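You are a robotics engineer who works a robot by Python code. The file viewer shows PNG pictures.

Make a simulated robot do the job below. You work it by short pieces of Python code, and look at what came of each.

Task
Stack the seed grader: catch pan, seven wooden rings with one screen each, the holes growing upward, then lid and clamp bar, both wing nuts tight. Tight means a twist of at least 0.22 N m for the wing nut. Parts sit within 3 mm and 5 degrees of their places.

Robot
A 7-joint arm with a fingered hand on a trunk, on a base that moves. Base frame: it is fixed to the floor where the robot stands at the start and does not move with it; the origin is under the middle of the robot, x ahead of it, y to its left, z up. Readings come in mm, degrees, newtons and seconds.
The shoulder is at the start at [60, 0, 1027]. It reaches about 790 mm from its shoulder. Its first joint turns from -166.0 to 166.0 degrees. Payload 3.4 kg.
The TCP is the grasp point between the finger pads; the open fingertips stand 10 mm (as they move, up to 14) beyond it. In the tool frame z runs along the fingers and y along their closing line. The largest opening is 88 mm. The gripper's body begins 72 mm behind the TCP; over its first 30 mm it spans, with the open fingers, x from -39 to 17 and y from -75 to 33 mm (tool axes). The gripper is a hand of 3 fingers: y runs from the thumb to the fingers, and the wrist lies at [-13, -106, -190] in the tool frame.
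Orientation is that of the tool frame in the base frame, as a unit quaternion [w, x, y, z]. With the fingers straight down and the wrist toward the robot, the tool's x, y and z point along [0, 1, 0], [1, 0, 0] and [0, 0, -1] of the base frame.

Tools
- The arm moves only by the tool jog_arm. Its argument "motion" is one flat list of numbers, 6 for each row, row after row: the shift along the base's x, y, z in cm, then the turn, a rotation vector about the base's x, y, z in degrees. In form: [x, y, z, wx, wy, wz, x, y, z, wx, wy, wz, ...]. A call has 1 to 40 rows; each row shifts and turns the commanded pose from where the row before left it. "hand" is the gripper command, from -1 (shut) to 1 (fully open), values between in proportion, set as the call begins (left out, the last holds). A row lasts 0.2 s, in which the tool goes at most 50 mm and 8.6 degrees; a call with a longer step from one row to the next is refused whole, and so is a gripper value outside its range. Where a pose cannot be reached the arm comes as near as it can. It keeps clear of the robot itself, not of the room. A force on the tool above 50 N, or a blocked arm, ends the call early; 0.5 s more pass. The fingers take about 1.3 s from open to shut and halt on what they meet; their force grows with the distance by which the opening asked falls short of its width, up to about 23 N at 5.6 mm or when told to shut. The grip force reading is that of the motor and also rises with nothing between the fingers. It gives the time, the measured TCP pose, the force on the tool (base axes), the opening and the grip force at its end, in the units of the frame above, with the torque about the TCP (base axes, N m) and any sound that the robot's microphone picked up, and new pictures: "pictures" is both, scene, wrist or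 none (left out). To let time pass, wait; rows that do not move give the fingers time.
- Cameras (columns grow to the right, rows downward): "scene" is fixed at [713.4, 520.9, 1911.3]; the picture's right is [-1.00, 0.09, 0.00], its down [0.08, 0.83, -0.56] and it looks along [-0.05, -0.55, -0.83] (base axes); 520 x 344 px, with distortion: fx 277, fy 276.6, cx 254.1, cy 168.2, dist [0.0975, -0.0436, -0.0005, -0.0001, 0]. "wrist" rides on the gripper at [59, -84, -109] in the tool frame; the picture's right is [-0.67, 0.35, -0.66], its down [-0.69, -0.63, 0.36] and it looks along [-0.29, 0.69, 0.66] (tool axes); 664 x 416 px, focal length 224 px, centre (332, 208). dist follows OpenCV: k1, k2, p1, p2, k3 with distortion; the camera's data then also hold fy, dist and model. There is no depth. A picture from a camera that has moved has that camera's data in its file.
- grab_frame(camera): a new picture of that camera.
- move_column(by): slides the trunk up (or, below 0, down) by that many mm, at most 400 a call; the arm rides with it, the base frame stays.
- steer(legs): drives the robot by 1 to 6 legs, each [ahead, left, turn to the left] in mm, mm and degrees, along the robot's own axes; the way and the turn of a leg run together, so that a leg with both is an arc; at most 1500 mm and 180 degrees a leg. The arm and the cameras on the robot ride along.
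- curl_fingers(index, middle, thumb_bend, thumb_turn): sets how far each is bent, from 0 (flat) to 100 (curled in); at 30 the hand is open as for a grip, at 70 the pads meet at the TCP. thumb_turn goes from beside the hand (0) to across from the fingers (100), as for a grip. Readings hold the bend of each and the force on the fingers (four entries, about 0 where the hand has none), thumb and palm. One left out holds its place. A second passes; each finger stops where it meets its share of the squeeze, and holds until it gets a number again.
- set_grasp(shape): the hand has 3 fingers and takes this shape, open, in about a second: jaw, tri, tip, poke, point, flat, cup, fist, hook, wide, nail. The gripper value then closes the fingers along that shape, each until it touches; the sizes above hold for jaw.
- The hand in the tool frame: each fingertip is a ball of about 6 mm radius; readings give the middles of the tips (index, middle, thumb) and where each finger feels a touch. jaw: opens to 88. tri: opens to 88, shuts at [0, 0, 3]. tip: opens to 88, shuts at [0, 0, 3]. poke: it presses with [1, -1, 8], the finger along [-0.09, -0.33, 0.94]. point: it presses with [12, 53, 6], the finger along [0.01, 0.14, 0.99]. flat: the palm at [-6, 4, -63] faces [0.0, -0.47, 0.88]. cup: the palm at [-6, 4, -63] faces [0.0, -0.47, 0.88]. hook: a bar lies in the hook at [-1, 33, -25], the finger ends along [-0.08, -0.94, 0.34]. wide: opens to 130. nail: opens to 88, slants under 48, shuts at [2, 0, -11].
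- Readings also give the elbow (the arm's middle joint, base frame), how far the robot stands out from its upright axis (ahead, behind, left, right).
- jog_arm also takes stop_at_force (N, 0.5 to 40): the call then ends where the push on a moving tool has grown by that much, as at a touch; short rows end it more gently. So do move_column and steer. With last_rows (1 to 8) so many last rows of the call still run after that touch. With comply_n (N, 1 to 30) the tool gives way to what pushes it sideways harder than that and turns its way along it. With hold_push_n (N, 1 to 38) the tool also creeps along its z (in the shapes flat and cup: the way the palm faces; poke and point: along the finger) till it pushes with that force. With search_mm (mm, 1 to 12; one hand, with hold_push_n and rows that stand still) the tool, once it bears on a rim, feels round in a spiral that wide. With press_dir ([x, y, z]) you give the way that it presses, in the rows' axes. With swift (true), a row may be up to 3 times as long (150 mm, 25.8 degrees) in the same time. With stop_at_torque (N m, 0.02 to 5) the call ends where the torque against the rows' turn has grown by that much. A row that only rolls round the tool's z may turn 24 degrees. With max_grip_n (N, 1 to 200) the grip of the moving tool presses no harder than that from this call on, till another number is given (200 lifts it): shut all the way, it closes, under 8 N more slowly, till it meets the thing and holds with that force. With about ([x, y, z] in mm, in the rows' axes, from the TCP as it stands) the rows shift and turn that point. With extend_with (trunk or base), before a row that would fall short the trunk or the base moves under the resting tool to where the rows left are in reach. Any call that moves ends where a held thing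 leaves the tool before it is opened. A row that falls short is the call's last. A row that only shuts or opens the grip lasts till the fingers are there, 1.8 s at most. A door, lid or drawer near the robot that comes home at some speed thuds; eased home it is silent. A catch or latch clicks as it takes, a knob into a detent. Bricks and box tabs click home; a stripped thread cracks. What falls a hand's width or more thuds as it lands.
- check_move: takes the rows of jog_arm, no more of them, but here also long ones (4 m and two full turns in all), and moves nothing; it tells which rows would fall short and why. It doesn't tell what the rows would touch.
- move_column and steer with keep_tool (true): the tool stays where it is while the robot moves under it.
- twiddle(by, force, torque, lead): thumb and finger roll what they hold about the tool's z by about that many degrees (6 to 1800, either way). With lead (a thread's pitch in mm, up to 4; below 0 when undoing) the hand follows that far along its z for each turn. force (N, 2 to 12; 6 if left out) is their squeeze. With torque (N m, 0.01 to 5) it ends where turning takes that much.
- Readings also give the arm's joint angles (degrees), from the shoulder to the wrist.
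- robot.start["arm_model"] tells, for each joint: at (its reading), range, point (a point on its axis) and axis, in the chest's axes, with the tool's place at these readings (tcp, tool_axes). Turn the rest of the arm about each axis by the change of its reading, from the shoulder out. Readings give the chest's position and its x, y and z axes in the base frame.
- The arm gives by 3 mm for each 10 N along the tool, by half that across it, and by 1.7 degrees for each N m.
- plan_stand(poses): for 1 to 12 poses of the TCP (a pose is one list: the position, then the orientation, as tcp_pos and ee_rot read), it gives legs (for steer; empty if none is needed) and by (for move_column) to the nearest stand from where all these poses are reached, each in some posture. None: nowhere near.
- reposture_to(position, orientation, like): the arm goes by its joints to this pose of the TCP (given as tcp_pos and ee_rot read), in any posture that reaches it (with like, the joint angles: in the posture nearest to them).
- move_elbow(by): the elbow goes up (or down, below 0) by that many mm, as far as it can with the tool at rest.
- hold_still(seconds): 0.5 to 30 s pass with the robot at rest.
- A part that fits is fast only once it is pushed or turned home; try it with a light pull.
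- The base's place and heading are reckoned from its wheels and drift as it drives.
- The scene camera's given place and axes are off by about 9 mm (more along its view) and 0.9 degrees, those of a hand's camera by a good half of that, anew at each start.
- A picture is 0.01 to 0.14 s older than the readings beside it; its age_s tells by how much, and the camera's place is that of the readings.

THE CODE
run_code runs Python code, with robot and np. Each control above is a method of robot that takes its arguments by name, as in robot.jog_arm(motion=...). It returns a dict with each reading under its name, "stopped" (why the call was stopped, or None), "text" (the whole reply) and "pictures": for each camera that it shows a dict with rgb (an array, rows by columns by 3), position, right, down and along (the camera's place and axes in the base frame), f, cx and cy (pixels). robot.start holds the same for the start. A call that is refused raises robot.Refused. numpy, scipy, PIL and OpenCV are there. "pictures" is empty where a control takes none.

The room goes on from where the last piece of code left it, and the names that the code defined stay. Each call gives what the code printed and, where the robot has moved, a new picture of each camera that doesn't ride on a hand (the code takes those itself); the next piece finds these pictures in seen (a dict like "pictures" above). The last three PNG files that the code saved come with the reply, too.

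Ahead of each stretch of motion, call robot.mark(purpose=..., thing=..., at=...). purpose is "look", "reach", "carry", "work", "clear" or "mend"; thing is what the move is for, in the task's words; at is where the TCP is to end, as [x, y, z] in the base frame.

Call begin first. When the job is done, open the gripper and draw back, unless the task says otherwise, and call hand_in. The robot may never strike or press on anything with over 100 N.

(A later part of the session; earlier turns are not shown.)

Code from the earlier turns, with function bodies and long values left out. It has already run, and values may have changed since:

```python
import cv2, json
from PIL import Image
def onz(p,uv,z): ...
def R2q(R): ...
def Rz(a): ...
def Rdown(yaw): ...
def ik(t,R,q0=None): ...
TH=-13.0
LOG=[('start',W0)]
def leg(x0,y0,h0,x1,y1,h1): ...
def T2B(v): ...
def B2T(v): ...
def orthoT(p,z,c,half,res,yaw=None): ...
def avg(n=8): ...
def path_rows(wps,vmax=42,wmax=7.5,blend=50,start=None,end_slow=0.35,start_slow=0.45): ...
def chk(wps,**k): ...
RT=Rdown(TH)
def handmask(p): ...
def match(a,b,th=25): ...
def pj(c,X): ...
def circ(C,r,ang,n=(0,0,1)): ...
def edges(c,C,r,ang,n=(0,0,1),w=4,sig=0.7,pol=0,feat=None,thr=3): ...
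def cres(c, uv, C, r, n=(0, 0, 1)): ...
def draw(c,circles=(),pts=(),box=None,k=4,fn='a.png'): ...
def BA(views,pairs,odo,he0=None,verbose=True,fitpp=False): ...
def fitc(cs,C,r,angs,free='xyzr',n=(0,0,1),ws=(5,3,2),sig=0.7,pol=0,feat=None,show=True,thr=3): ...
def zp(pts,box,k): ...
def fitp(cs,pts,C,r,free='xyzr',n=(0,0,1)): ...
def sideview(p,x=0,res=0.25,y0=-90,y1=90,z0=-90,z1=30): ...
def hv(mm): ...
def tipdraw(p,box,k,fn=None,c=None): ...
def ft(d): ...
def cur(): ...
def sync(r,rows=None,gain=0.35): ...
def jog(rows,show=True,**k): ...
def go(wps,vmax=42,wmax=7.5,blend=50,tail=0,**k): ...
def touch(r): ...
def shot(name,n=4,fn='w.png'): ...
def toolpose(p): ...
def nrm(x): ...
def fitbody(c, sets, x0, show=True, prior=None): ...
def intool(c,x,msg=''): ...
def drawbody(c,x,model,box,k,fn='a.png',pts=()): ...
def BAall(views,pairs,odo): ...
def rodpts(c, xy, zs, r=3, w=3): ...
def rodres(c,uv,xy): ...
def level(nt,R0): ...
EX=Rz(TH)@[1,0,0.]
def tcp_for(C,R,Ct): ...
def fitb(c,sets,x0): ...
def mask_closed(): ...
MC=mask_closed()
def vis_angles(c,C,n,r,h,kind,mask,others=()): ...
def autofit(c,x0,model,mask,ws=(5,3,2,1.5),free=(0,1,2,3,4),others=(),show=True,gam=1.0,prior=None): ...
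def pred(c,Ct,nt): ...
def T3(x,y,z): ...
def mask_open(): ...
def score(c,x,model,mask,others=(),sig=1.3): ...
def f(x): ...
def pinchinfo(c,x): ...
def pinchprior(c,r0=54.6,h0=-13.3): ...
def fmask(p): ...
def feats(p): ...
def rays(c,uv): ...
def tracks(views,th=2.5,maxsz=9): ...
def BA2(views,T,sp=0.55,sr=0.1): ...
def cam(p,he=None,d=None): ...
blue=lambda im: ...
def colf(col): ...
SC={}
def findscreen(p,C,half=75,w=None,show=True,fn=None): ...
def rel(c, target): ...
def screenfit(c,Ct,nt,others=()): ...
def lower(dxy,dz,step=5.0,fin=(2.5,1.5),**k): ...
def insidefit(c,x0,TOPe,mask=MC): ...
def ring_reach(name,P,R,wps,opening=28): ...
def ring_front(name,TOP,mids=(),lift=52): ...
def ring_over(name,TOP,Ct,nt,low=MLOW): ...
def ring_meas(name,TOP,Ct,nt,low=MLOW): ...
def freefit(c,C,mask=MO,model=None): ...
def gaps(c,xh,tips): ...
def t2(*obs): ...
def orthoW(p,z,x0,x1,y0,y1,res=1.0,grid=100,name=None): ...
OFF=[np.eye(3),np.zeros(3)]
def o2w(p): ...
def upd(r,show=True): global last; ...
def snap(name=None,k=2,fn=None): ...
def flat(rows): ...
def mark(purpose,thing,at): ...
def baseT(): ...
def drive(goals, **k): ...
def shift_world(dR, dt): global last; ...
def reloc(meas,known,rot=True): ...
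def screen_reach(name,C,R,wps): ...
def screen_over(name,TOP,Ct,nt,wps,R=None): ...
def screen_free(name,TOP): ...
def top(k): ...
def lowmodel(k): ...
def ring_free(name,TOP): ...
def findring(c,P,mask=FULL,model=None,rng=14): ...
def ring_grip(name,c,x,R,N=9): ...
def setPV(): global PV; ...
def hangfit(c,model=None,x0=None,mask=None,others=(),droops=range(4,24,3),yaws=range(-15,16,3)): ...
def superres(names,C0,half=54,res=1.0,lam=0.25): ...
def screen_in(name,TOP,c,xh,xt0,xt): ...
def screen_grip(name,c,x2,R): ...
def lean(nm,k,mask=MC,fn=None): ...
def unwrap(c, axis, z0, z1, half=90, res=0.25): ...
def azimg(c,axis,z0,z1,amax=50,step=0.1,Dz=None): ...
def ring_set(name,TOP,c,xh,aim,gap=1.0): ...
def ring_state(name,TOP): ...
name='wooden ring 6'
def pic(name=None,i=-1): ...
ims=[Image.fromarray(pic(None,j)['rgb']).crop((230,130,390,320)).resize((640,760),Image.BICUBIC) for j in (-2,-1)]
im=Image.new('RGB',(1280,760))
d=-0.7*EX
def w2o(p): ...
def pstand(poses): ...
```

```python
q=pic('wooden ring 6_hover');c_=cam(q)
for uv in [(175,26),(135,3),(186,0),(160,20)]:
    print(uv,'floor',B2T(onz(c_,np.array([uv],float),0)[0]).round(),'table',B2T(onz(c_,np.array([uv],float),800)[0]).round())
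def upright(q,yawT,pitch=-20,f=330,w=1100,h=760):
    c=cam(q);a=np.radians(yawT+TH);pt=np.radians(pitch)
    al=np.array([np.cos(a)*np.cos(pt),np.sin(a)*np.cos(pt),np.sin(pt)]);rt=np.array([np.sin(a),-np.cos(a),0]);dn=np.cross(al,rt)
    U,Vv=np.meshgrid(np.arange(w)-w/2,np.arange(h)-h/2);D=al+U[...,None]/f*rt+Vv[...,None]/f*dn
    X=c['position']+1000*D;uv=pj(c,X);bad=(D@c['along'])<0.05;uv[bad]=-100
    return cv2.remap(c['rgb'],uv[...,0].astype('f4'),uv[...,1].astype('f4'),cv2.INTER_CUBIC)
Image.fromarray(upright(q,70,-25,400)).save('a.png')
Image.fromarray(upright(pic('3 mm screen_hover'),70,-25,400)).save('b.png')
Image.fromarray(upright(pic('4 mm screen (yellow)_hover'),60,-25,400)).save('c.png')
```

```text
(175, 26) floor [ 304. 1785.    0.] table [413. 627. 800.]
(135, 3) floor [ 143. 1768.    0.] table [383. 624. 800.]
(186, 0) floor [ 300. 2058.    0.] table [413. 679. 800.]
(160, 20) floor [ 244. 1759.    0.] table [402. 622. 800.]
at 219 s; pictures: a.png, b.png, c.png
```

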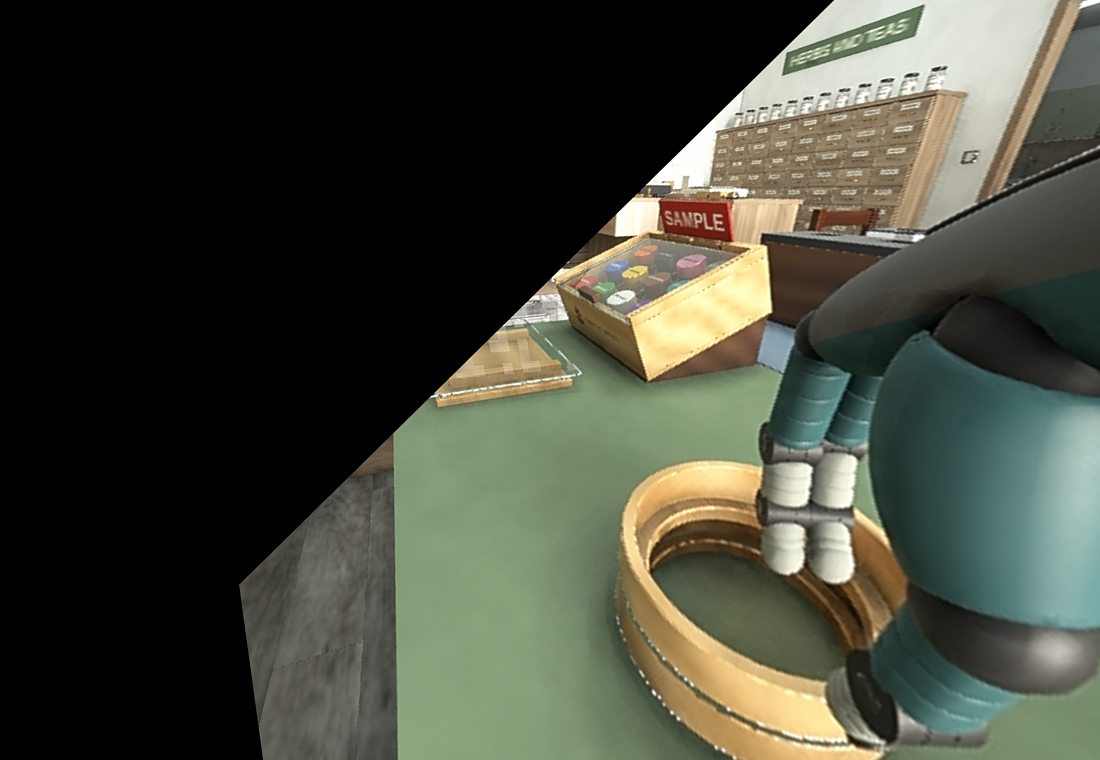

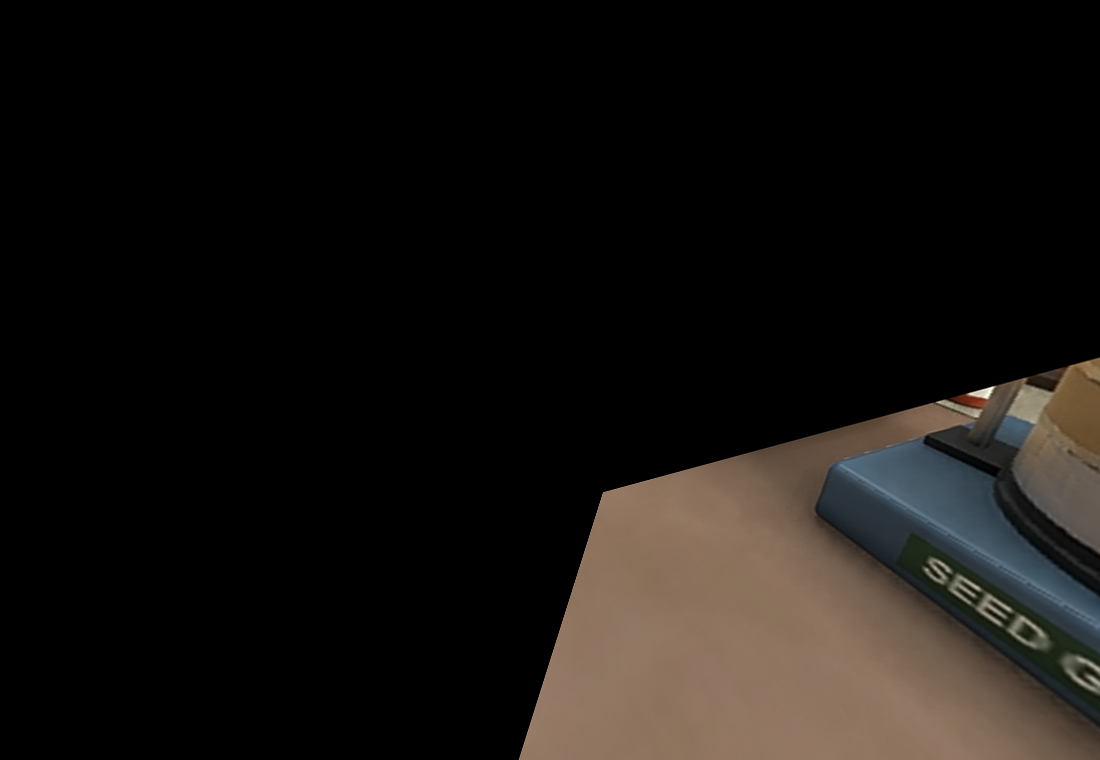

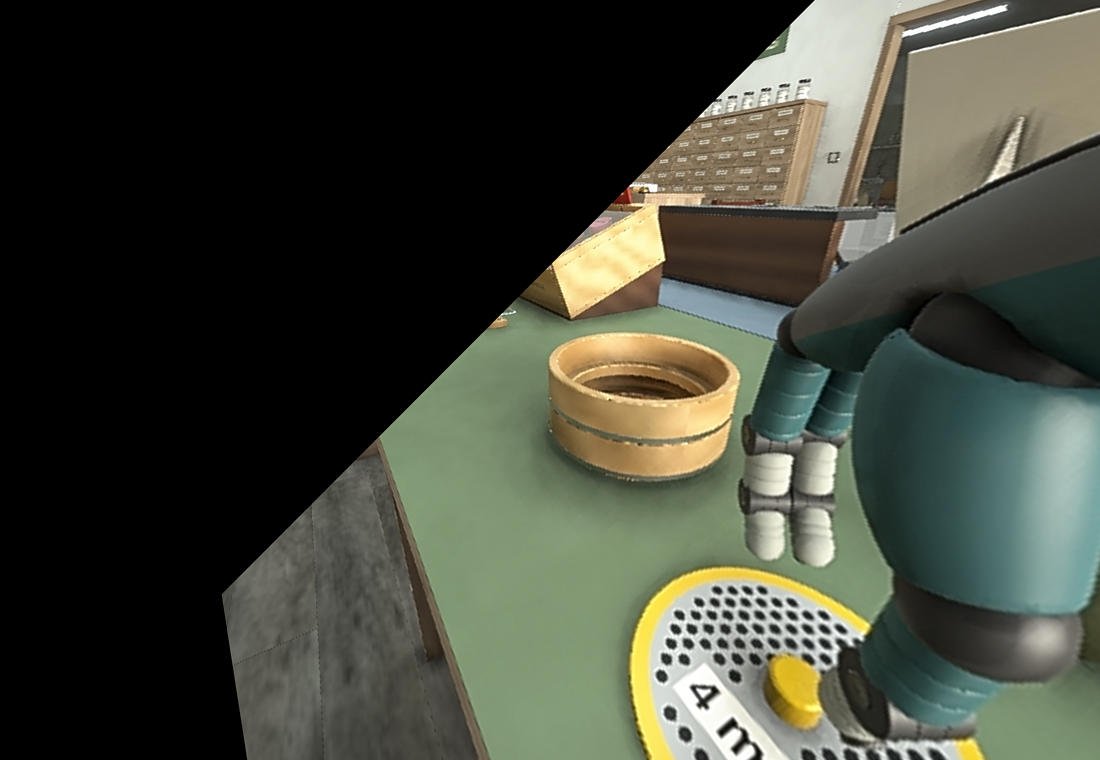

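```python
S=[robot.grab_frame(camera='scene')['pictures']['scene'] for _ in range(6)]
s=dict(S[0]);s['rgb']=np.mean([a['rgb'] for a in S],0).astype('u1')
Image.fromarray(s['rgb']).resize((1560,1032),Image.BICUBIC).save('a.png')
print({k:v for k,v in s.items() if k!='rgb'})
Image.fromarray(pic('start')['rgb']).resize((1328,832),Image.BICUBIC).save('b.png')
Image.fromarray(pic('wooden ring 5_hover')['rgb']).crop((300,0,664,230)).resize((1456,920),Image.BICUBIC).save('c.png')
```

```text
{'position': array([ 713.4,  520.9, 1911.3]), 'right': array([-1.  ,  0.09,  0.  ]), 'down': array([ 0.08,  0.83, -0.56]), 'along': array([-0.05, -0.55, -0.83]), 'f': 277.0, 'cx': 254.1, 'cy': 168.2, 'fy': 276.6, 'dist': array([ 0.1 , -0.04, -0.  , -0.  ,  0.  ]), 'model': 'radial', 'age_s': 0.096}
at 219 s; pictures: a.png, b.png, c.png
```

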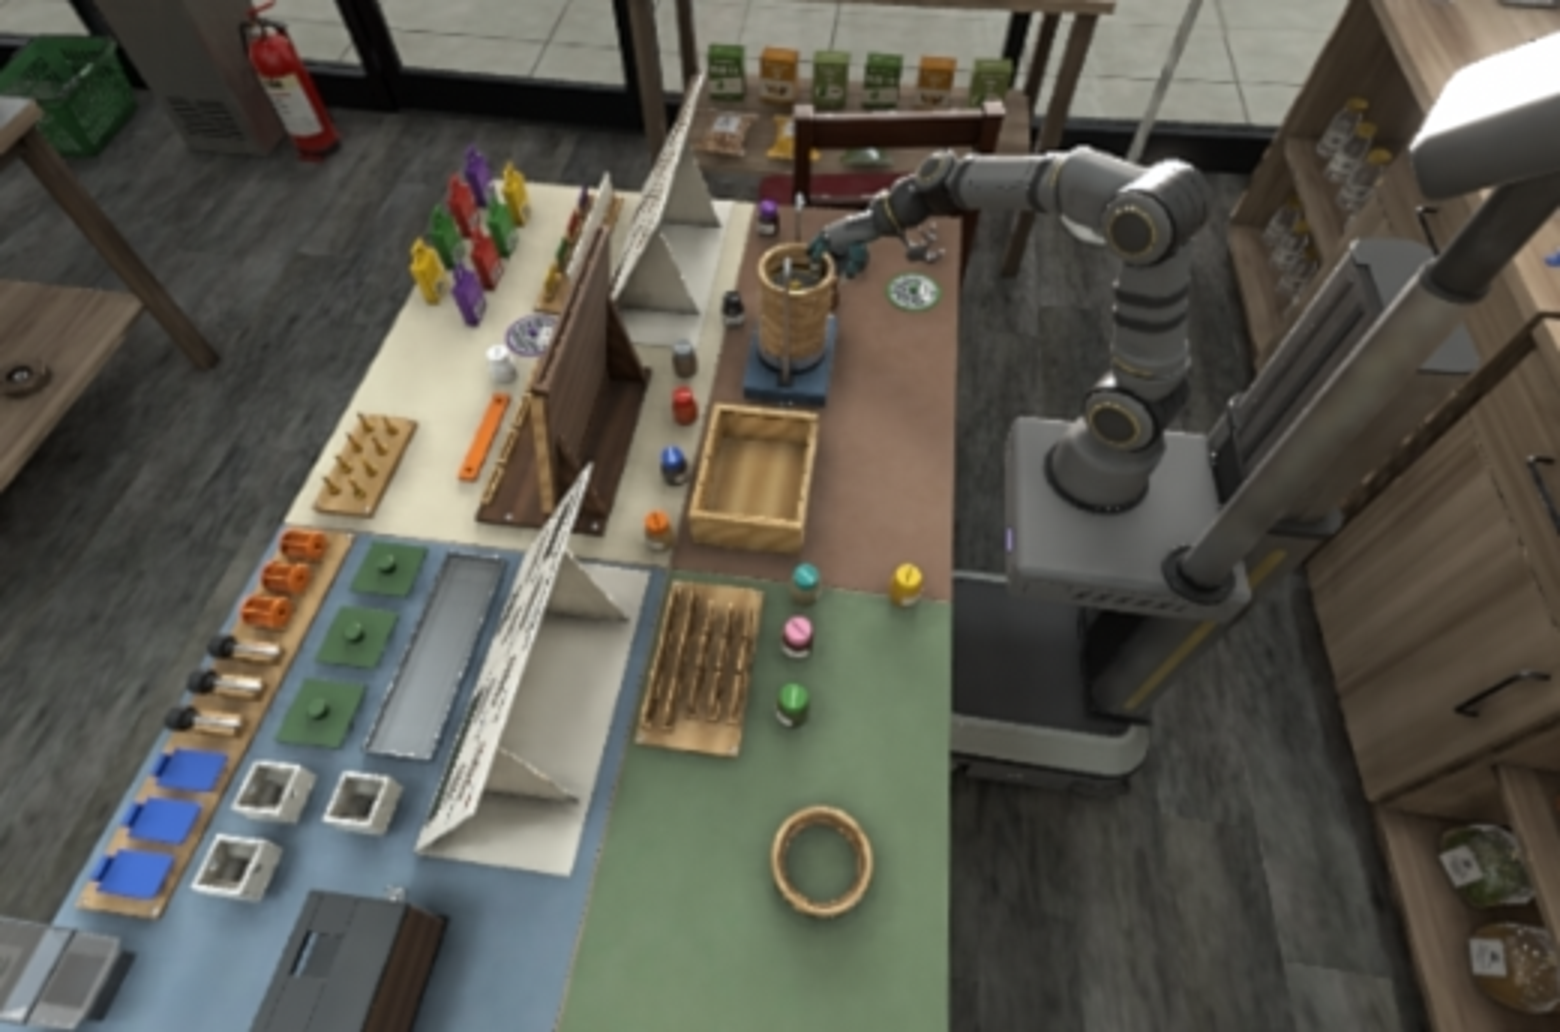

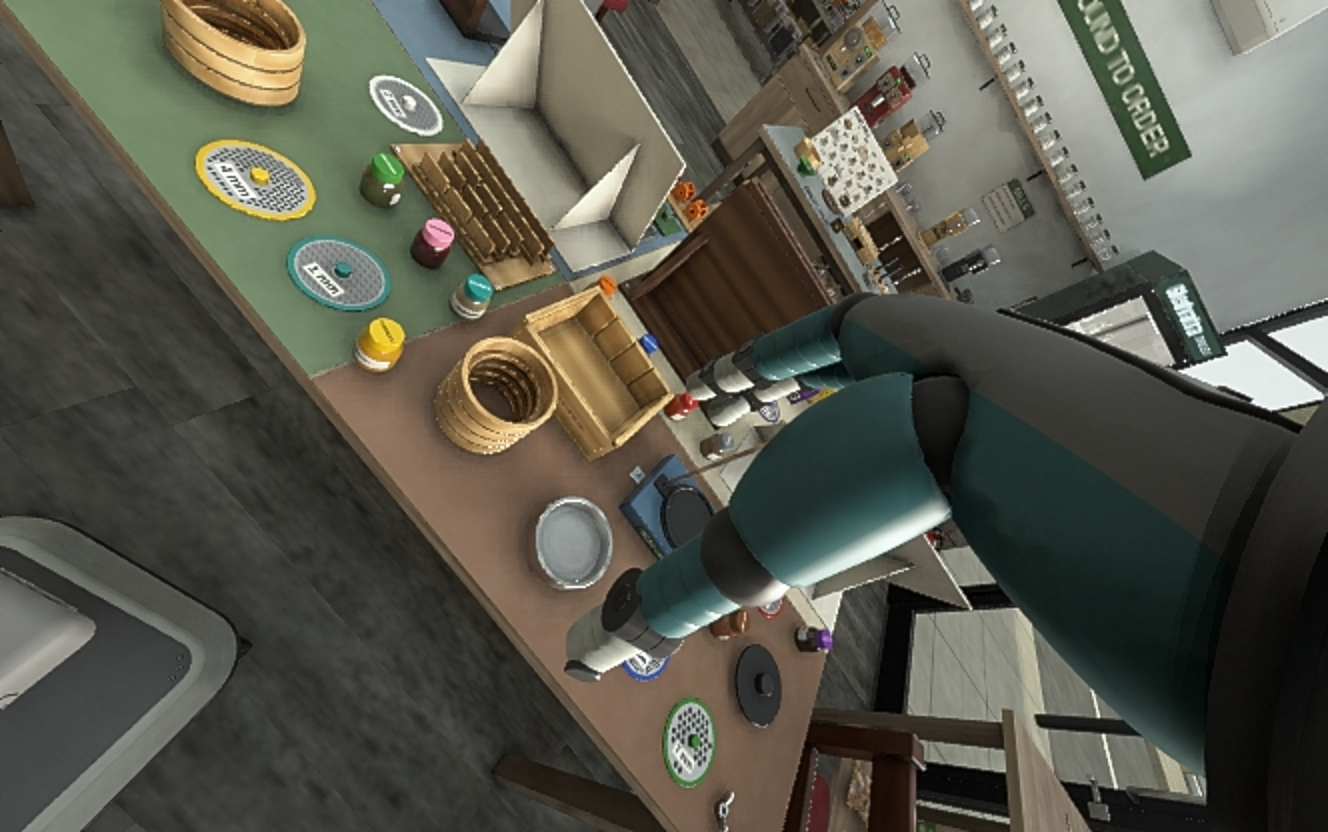

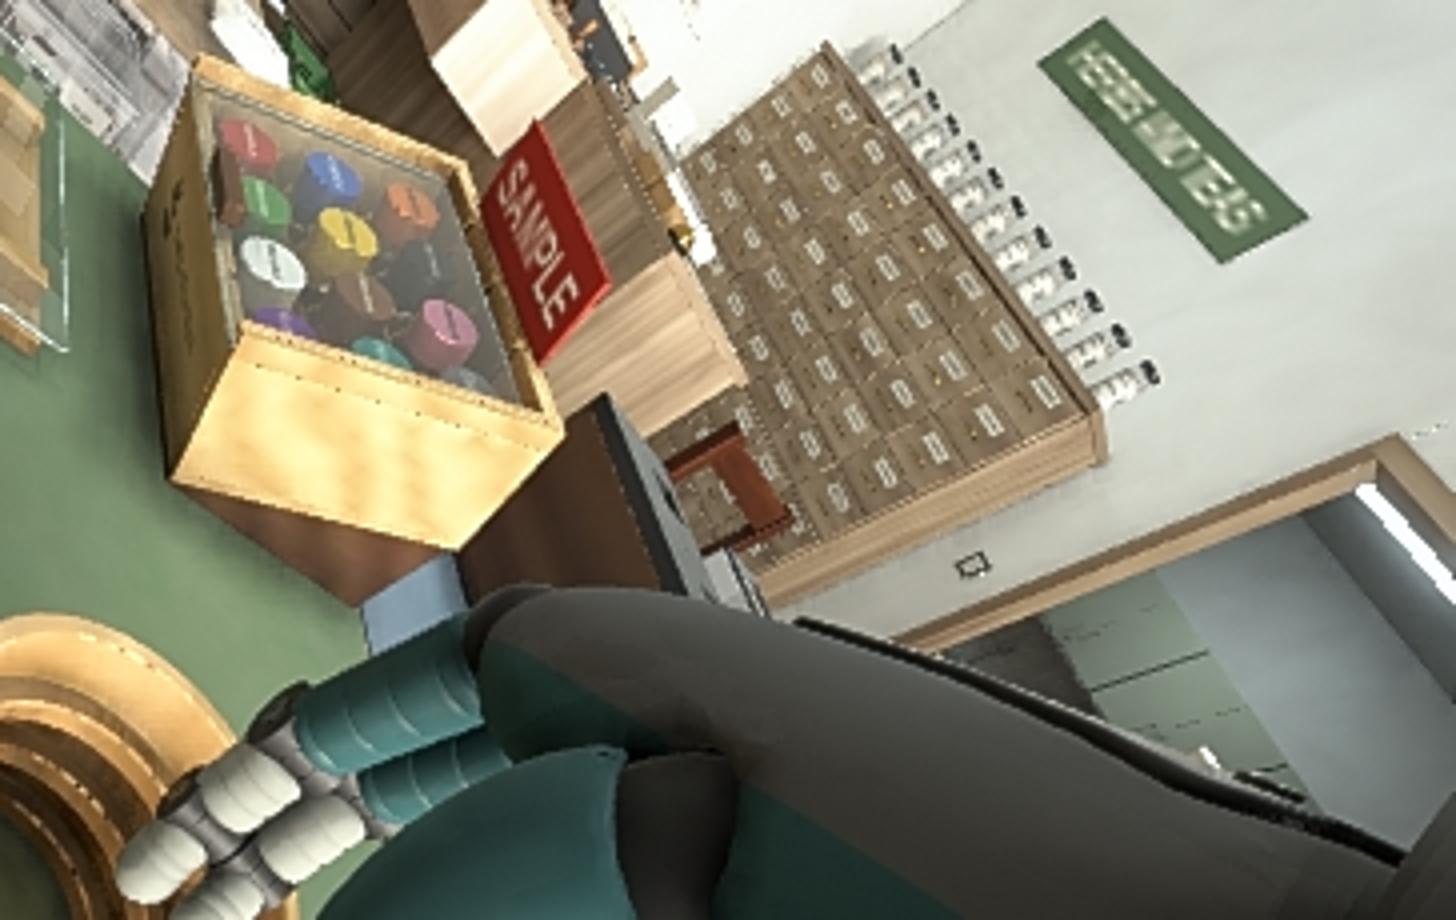

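```python
a=orthoW(pic('wooden ring 6_hover'),0,-700,1300,300,2300,3,200)
b=orthoW(pic('4 mm screen (yellow)_hover'),0,-700,1300,300,2300,3,200)
Image.fromarray(np.hstack([a,b])).save('a.png')
a=orthoW(pic('wooden ring 5_hover'),800,300,1500,400,1400,1.5,100)
Image.fromarray(a).save('b.png')
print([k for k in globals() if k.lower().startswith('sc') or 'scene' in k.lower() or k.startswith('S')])
```

```text
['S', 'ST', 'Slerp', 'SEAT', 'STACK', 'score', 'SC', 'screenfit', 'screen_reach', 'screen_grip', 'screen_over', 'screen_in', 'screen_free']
at 219 s; pictures: a.png, b.png
```

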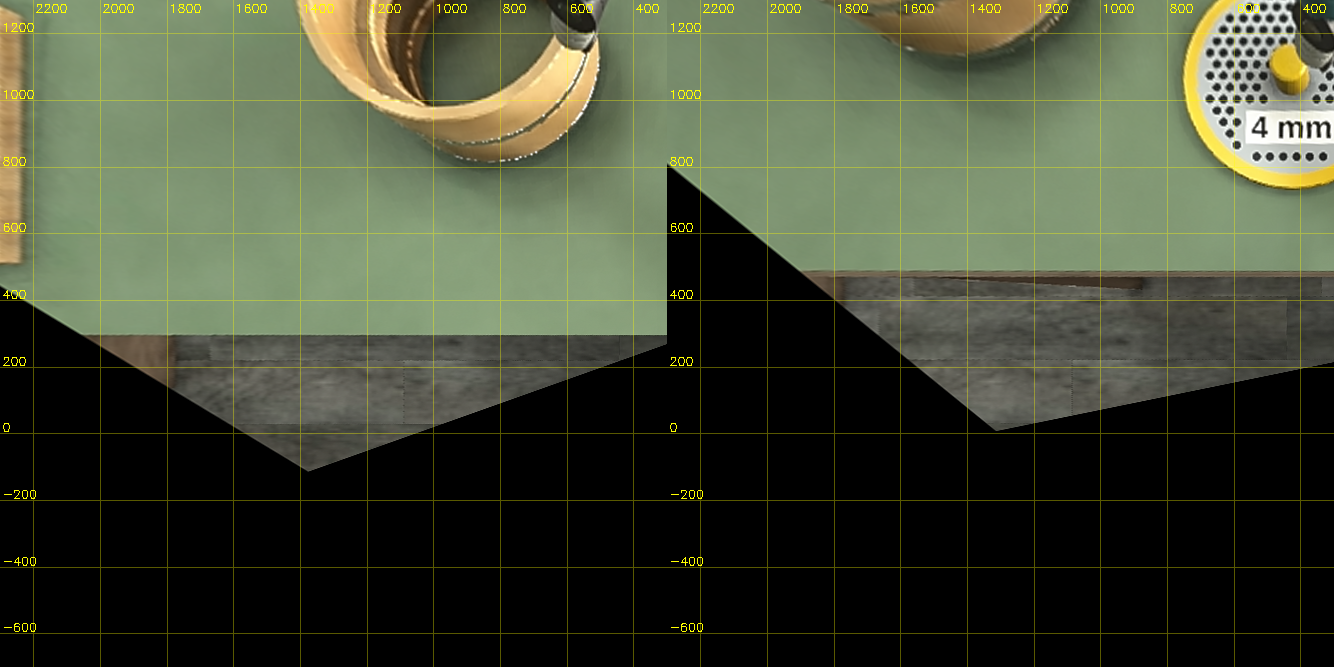

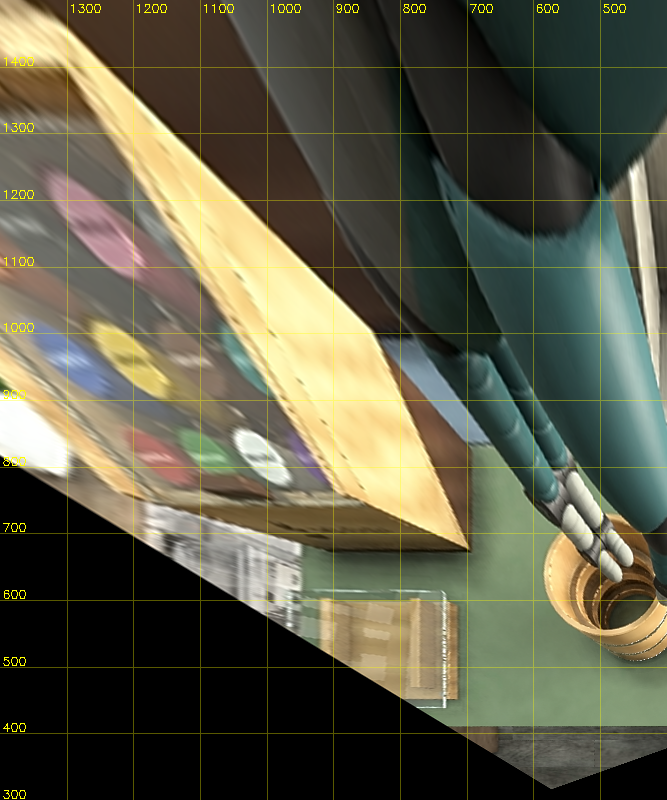

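```python
p0,R0=cur();b=baseT()
trav=T3(b[0]+385,b[1]-30,1110)
wps=[(p0+[0,0,42],R0),(T3(570,-340,1085),RT),(trav,RT)]
t=chk(wps);assert 'every row' in t
mark('clear','wooden ring 6',trav)
r=go(wps,blend=30,hand=hv(34))
mark('reach','5.5 mm screen (purple)',T3(1170,-375,853))
r=drive([(85,800,0)])
q=shot('endlook')
```

```text
9 rows: every row is in reach
fingertips at the last pose, as now bent (base frame): [[509.0, -301.0, 1106.0], [506.0, -316.0, 1107.0], [469.0, -297.0, 1107.0]]
t 222.0 tcpT [ 546.1 -181.1 1111.3] F [0.4, -0.1, 0.1] T [0.02, -0.01, 0.0] w 32.1 gf 0.1 stop None []
  err [2.02 0.04 1.3 ] [-0.02 -0.16 -0.24] joints [30.4, -27.0, 13.1, 117.7, 19.9, 53.8, -23.6] chest z 1026.8
t 227.0 tcpT [ 477.9  753.5 1110.7] F [-0.3, -0.4, 0.0] T [-0.04, 0.0, 0.0] w 32.1 gf 0.0 stop None []
legs [[-74.2, 951.6, 0.0]] base [ 89.83 796.41  -1.  ] out [442.0, 275.0, 276.0, 279.0]
at 227 s; pictures: scene, w.png
```

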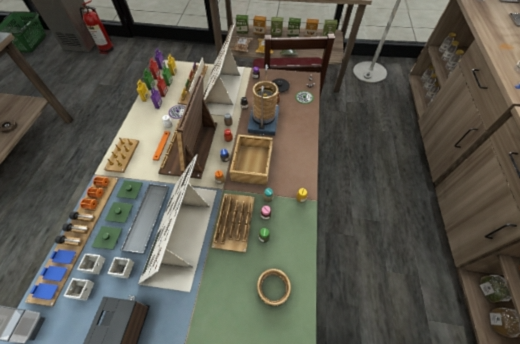

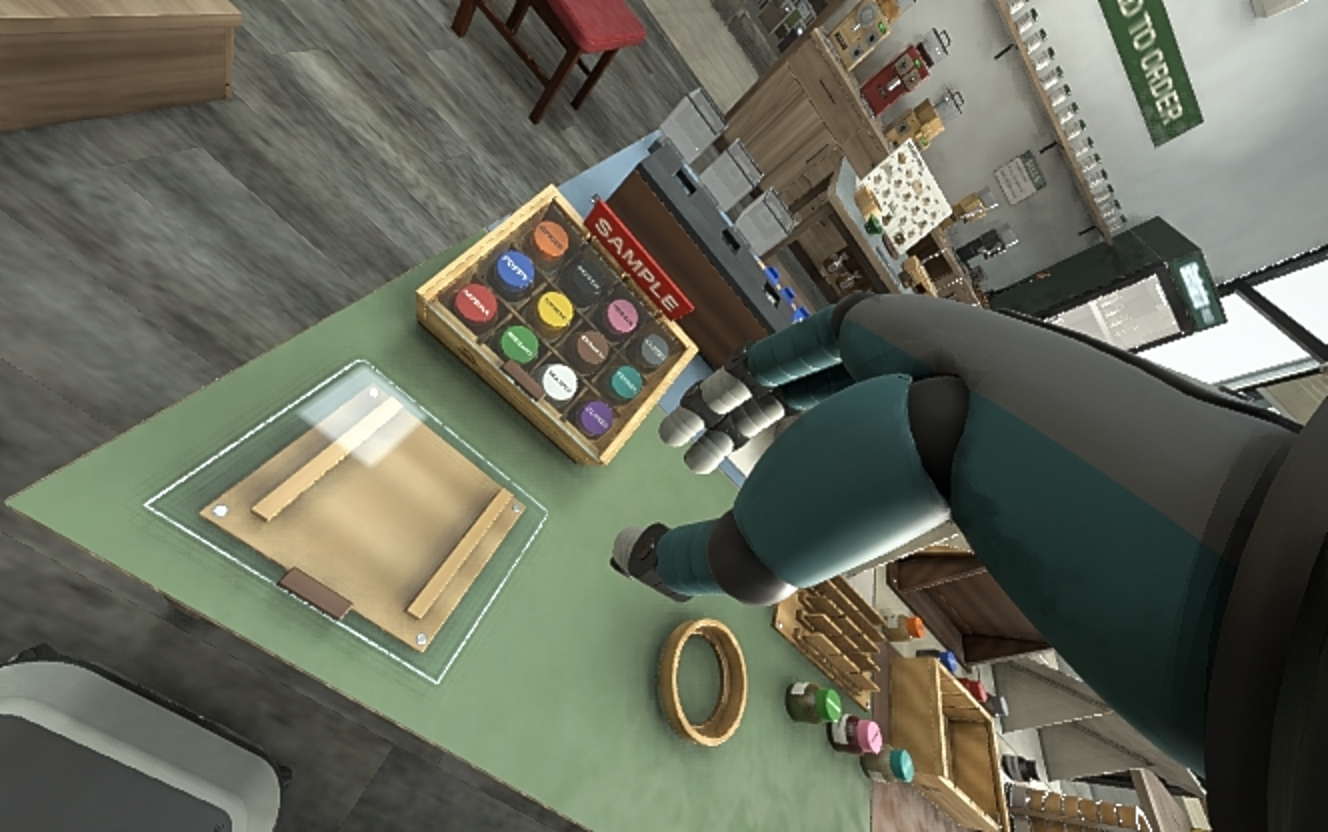

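```python
c_=cam(q)
for nm,uv,z in [('corner near',(3,251),800),('corner far',(330,65),800),('cab floor corner',(116,49),0),('cab floor left',(0,66),0),('chair leg1',(267,61),0),('chair leg2',(230,18),0),('chair leg3',(288,54),0),('ring',(352,340),830)]:
    print(nm,B2T(onz(c_,np.array([uv],float),z)[0]).round())
a=orthoW(q,0,0,3400,-200,2600,3.5,200);Image.fromarray(a).save('a.png')
a=orthoW(q,800,300,1500,-100,1100,1.3,100);Image.fromarray(a).save('b.png')
```

```text
corner near [412. 944. 800.]
corner far [1433.  937.  800.]
cab floor corner [1349. 1768.    0.]
cab floor left [ 907. 1771.    0.]
chair leg1 [2396. 1470.    0.]
chair leg2 [2398. 1876.    0.]
chair leg3 [2784. 1466.    0.]
ring [554. 453. 830.]
at 227 s; pictures: a.png, b.png
```

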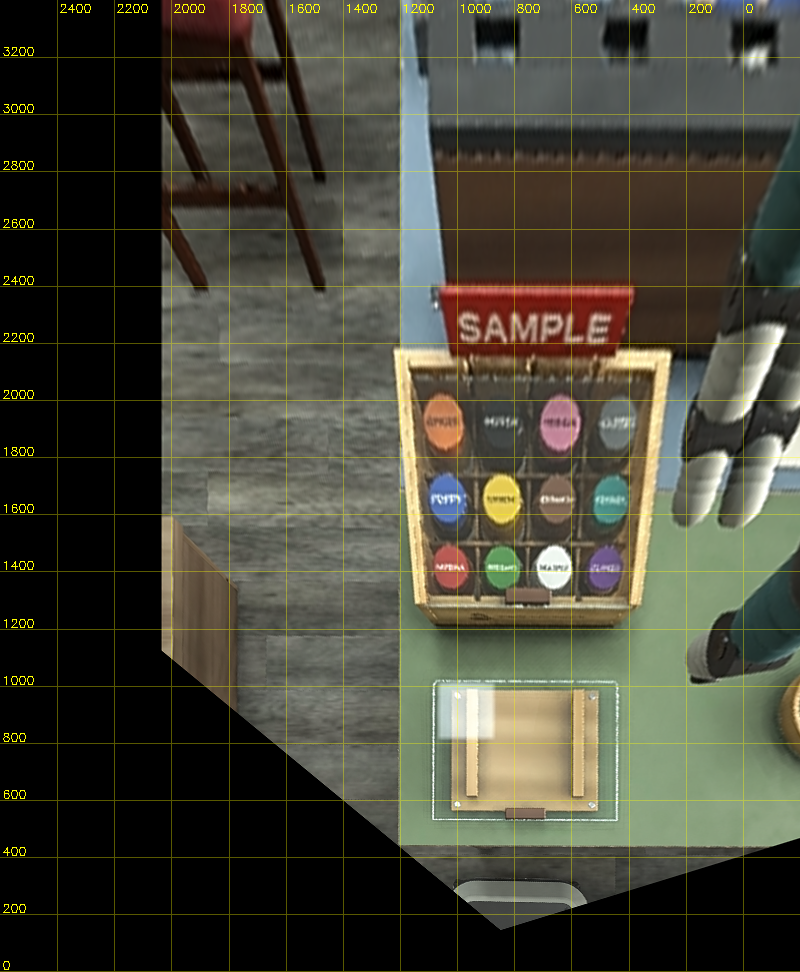

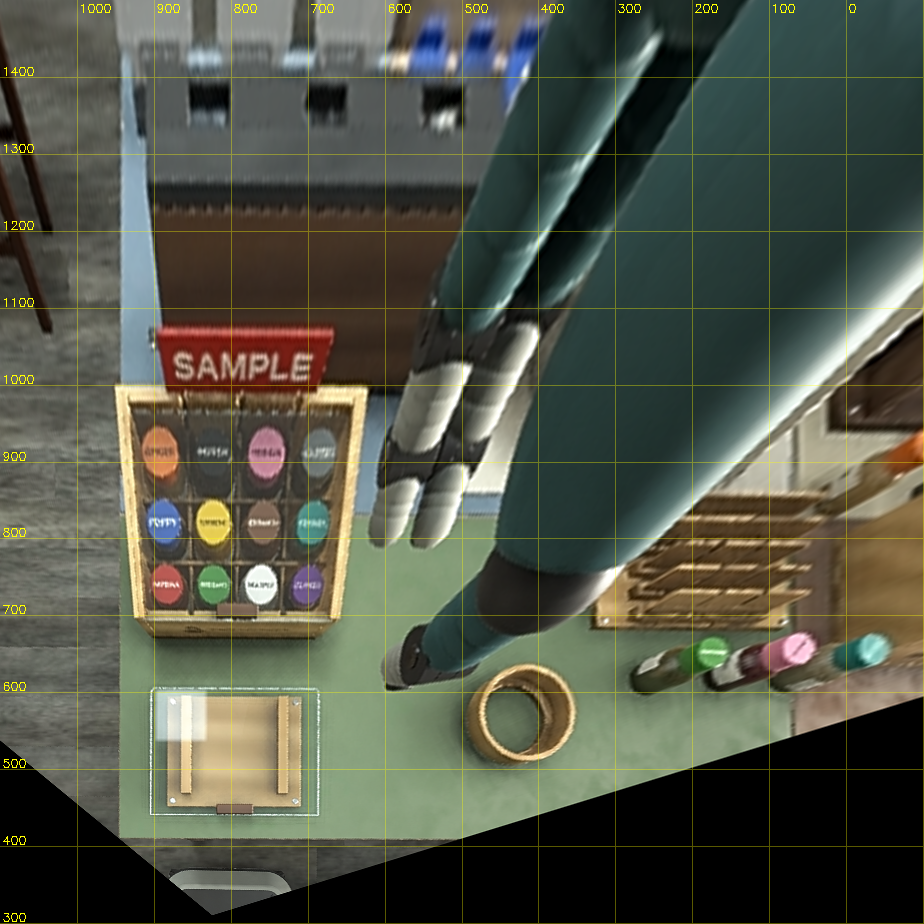

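```python
r=drive([(65,1190,0),(220,1350,0),(1450,1350,0),(1810,1020,-90)])
q=shot('farlook');c_=cam(q)
a=orthoW(q,0,1200,3200,-1800,1200,3,200);Image.fromarray(a).save('a.png')
```

```text
t 240.4 tcpT [1818.   665.2 1110.8] F [-0.9, -0.1, -0.4] T [0.02, 0.01, -0.03] w 32.1 gf 0.1 stop None []
legs [[-28.3, 393.4, 1.0], [155.0, 160.0, 0.0], [1230.0, 0.0, 0.0], [541.9, 23.6, -90.0]] base [1829.38 1056.59  -87.  ] out [442.0, 265.0, 263.0, 277.0]
at 240 s; pictures: scene, w.png, a.png
```

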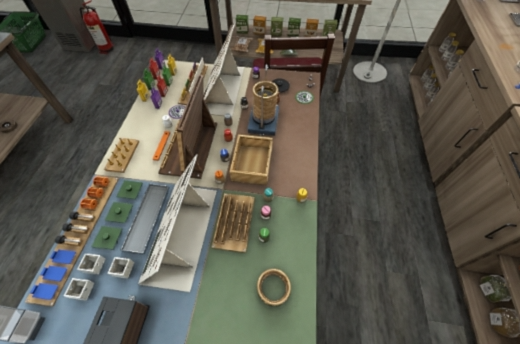

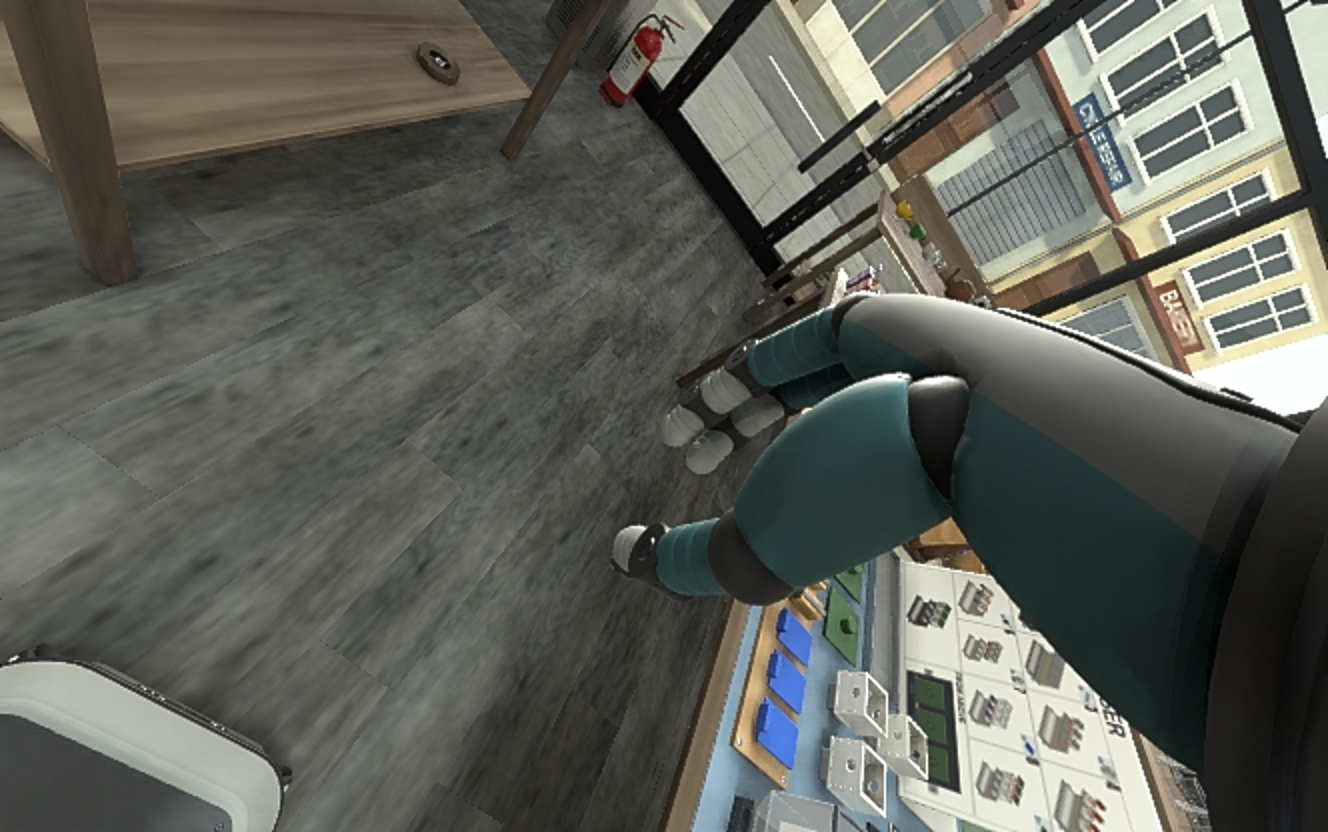

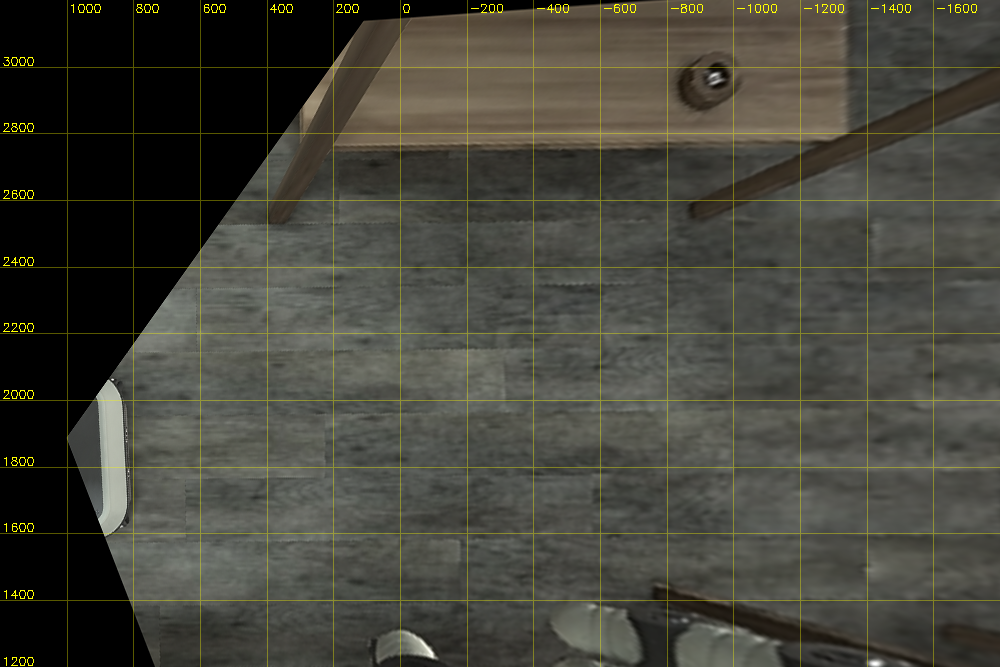

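```python
a=orthoW(q,800,900,1700,-200,1000,1.2,100);Image.fromarray(a).save('a.png')
S=[robot.grab_frame(camera='scene')['pictures']['scene'] for _ in range(8)]
s=dict(S[0]);s['rgb']=np.mean([a['rgb'] for a in S],0).astype('u1')
Image.fromarray(s['rgb']).crop((90,30,260,190)).resize((1190,1120),Image.BICUBIC).save('b.png')
print(B2T(SC['purple']))
```

```text
[1168.65 -369.77  803.2 ]
at 240 s; pictures: a.png, b.png
```

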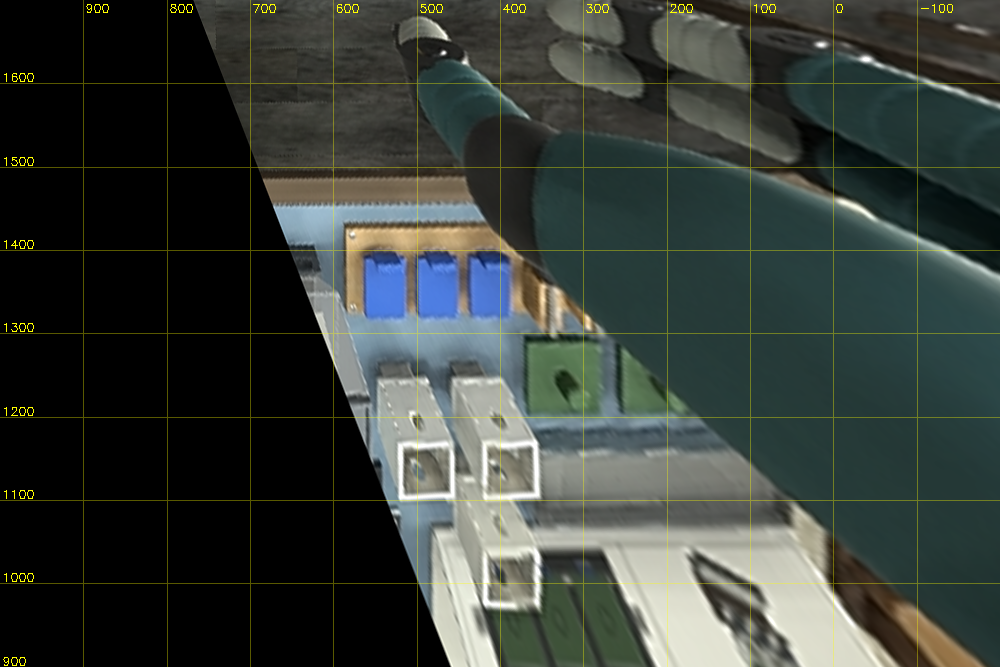

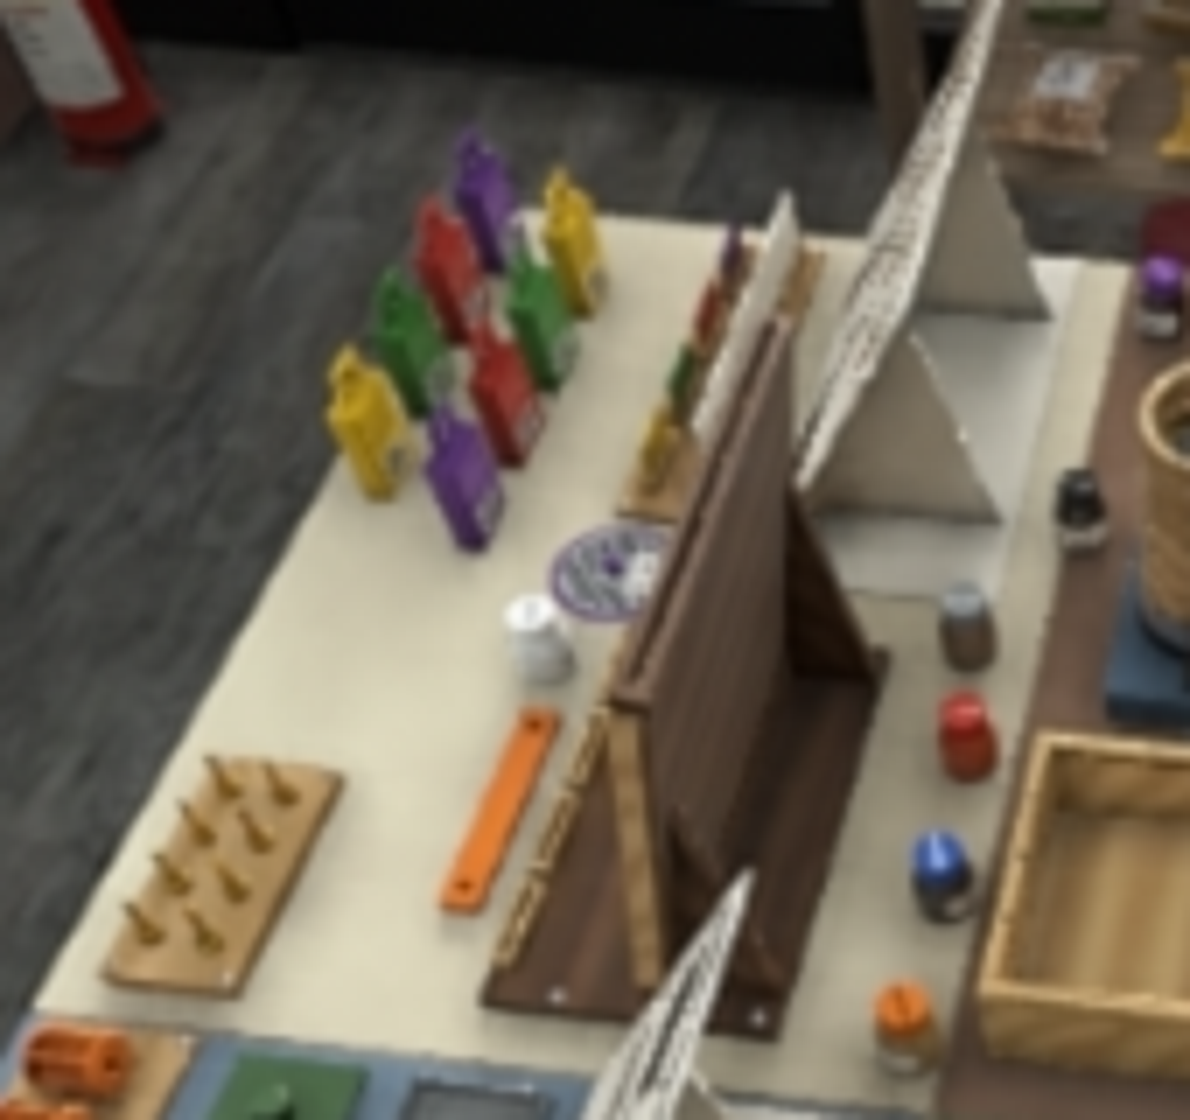

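```python
r=drive([(1805,460,-90),(1700,-170,-180)])
q=shot('farstand');c_=cam(q)
a=orthoW(q,803,950,1550,-650,100,0.7,50);Image.fromarray(a).save('a.png')
```

```text
t 247.7 tcpT [1303.9 -168.9 1110.4] F [-0.2, -0.6, -0.3] T [0.02, -0.05, -0.01] w 32.1 gf 0.2 stop None []
legs [[595.8, -40.0, -3.0], [577.3, 412.3, -90.0]] base [1692.55 -188.91  181.9 ] out [442.0, 269.0, 279.0, 277.0]
at 248 s; pictures: scene, w.png, a.png
```

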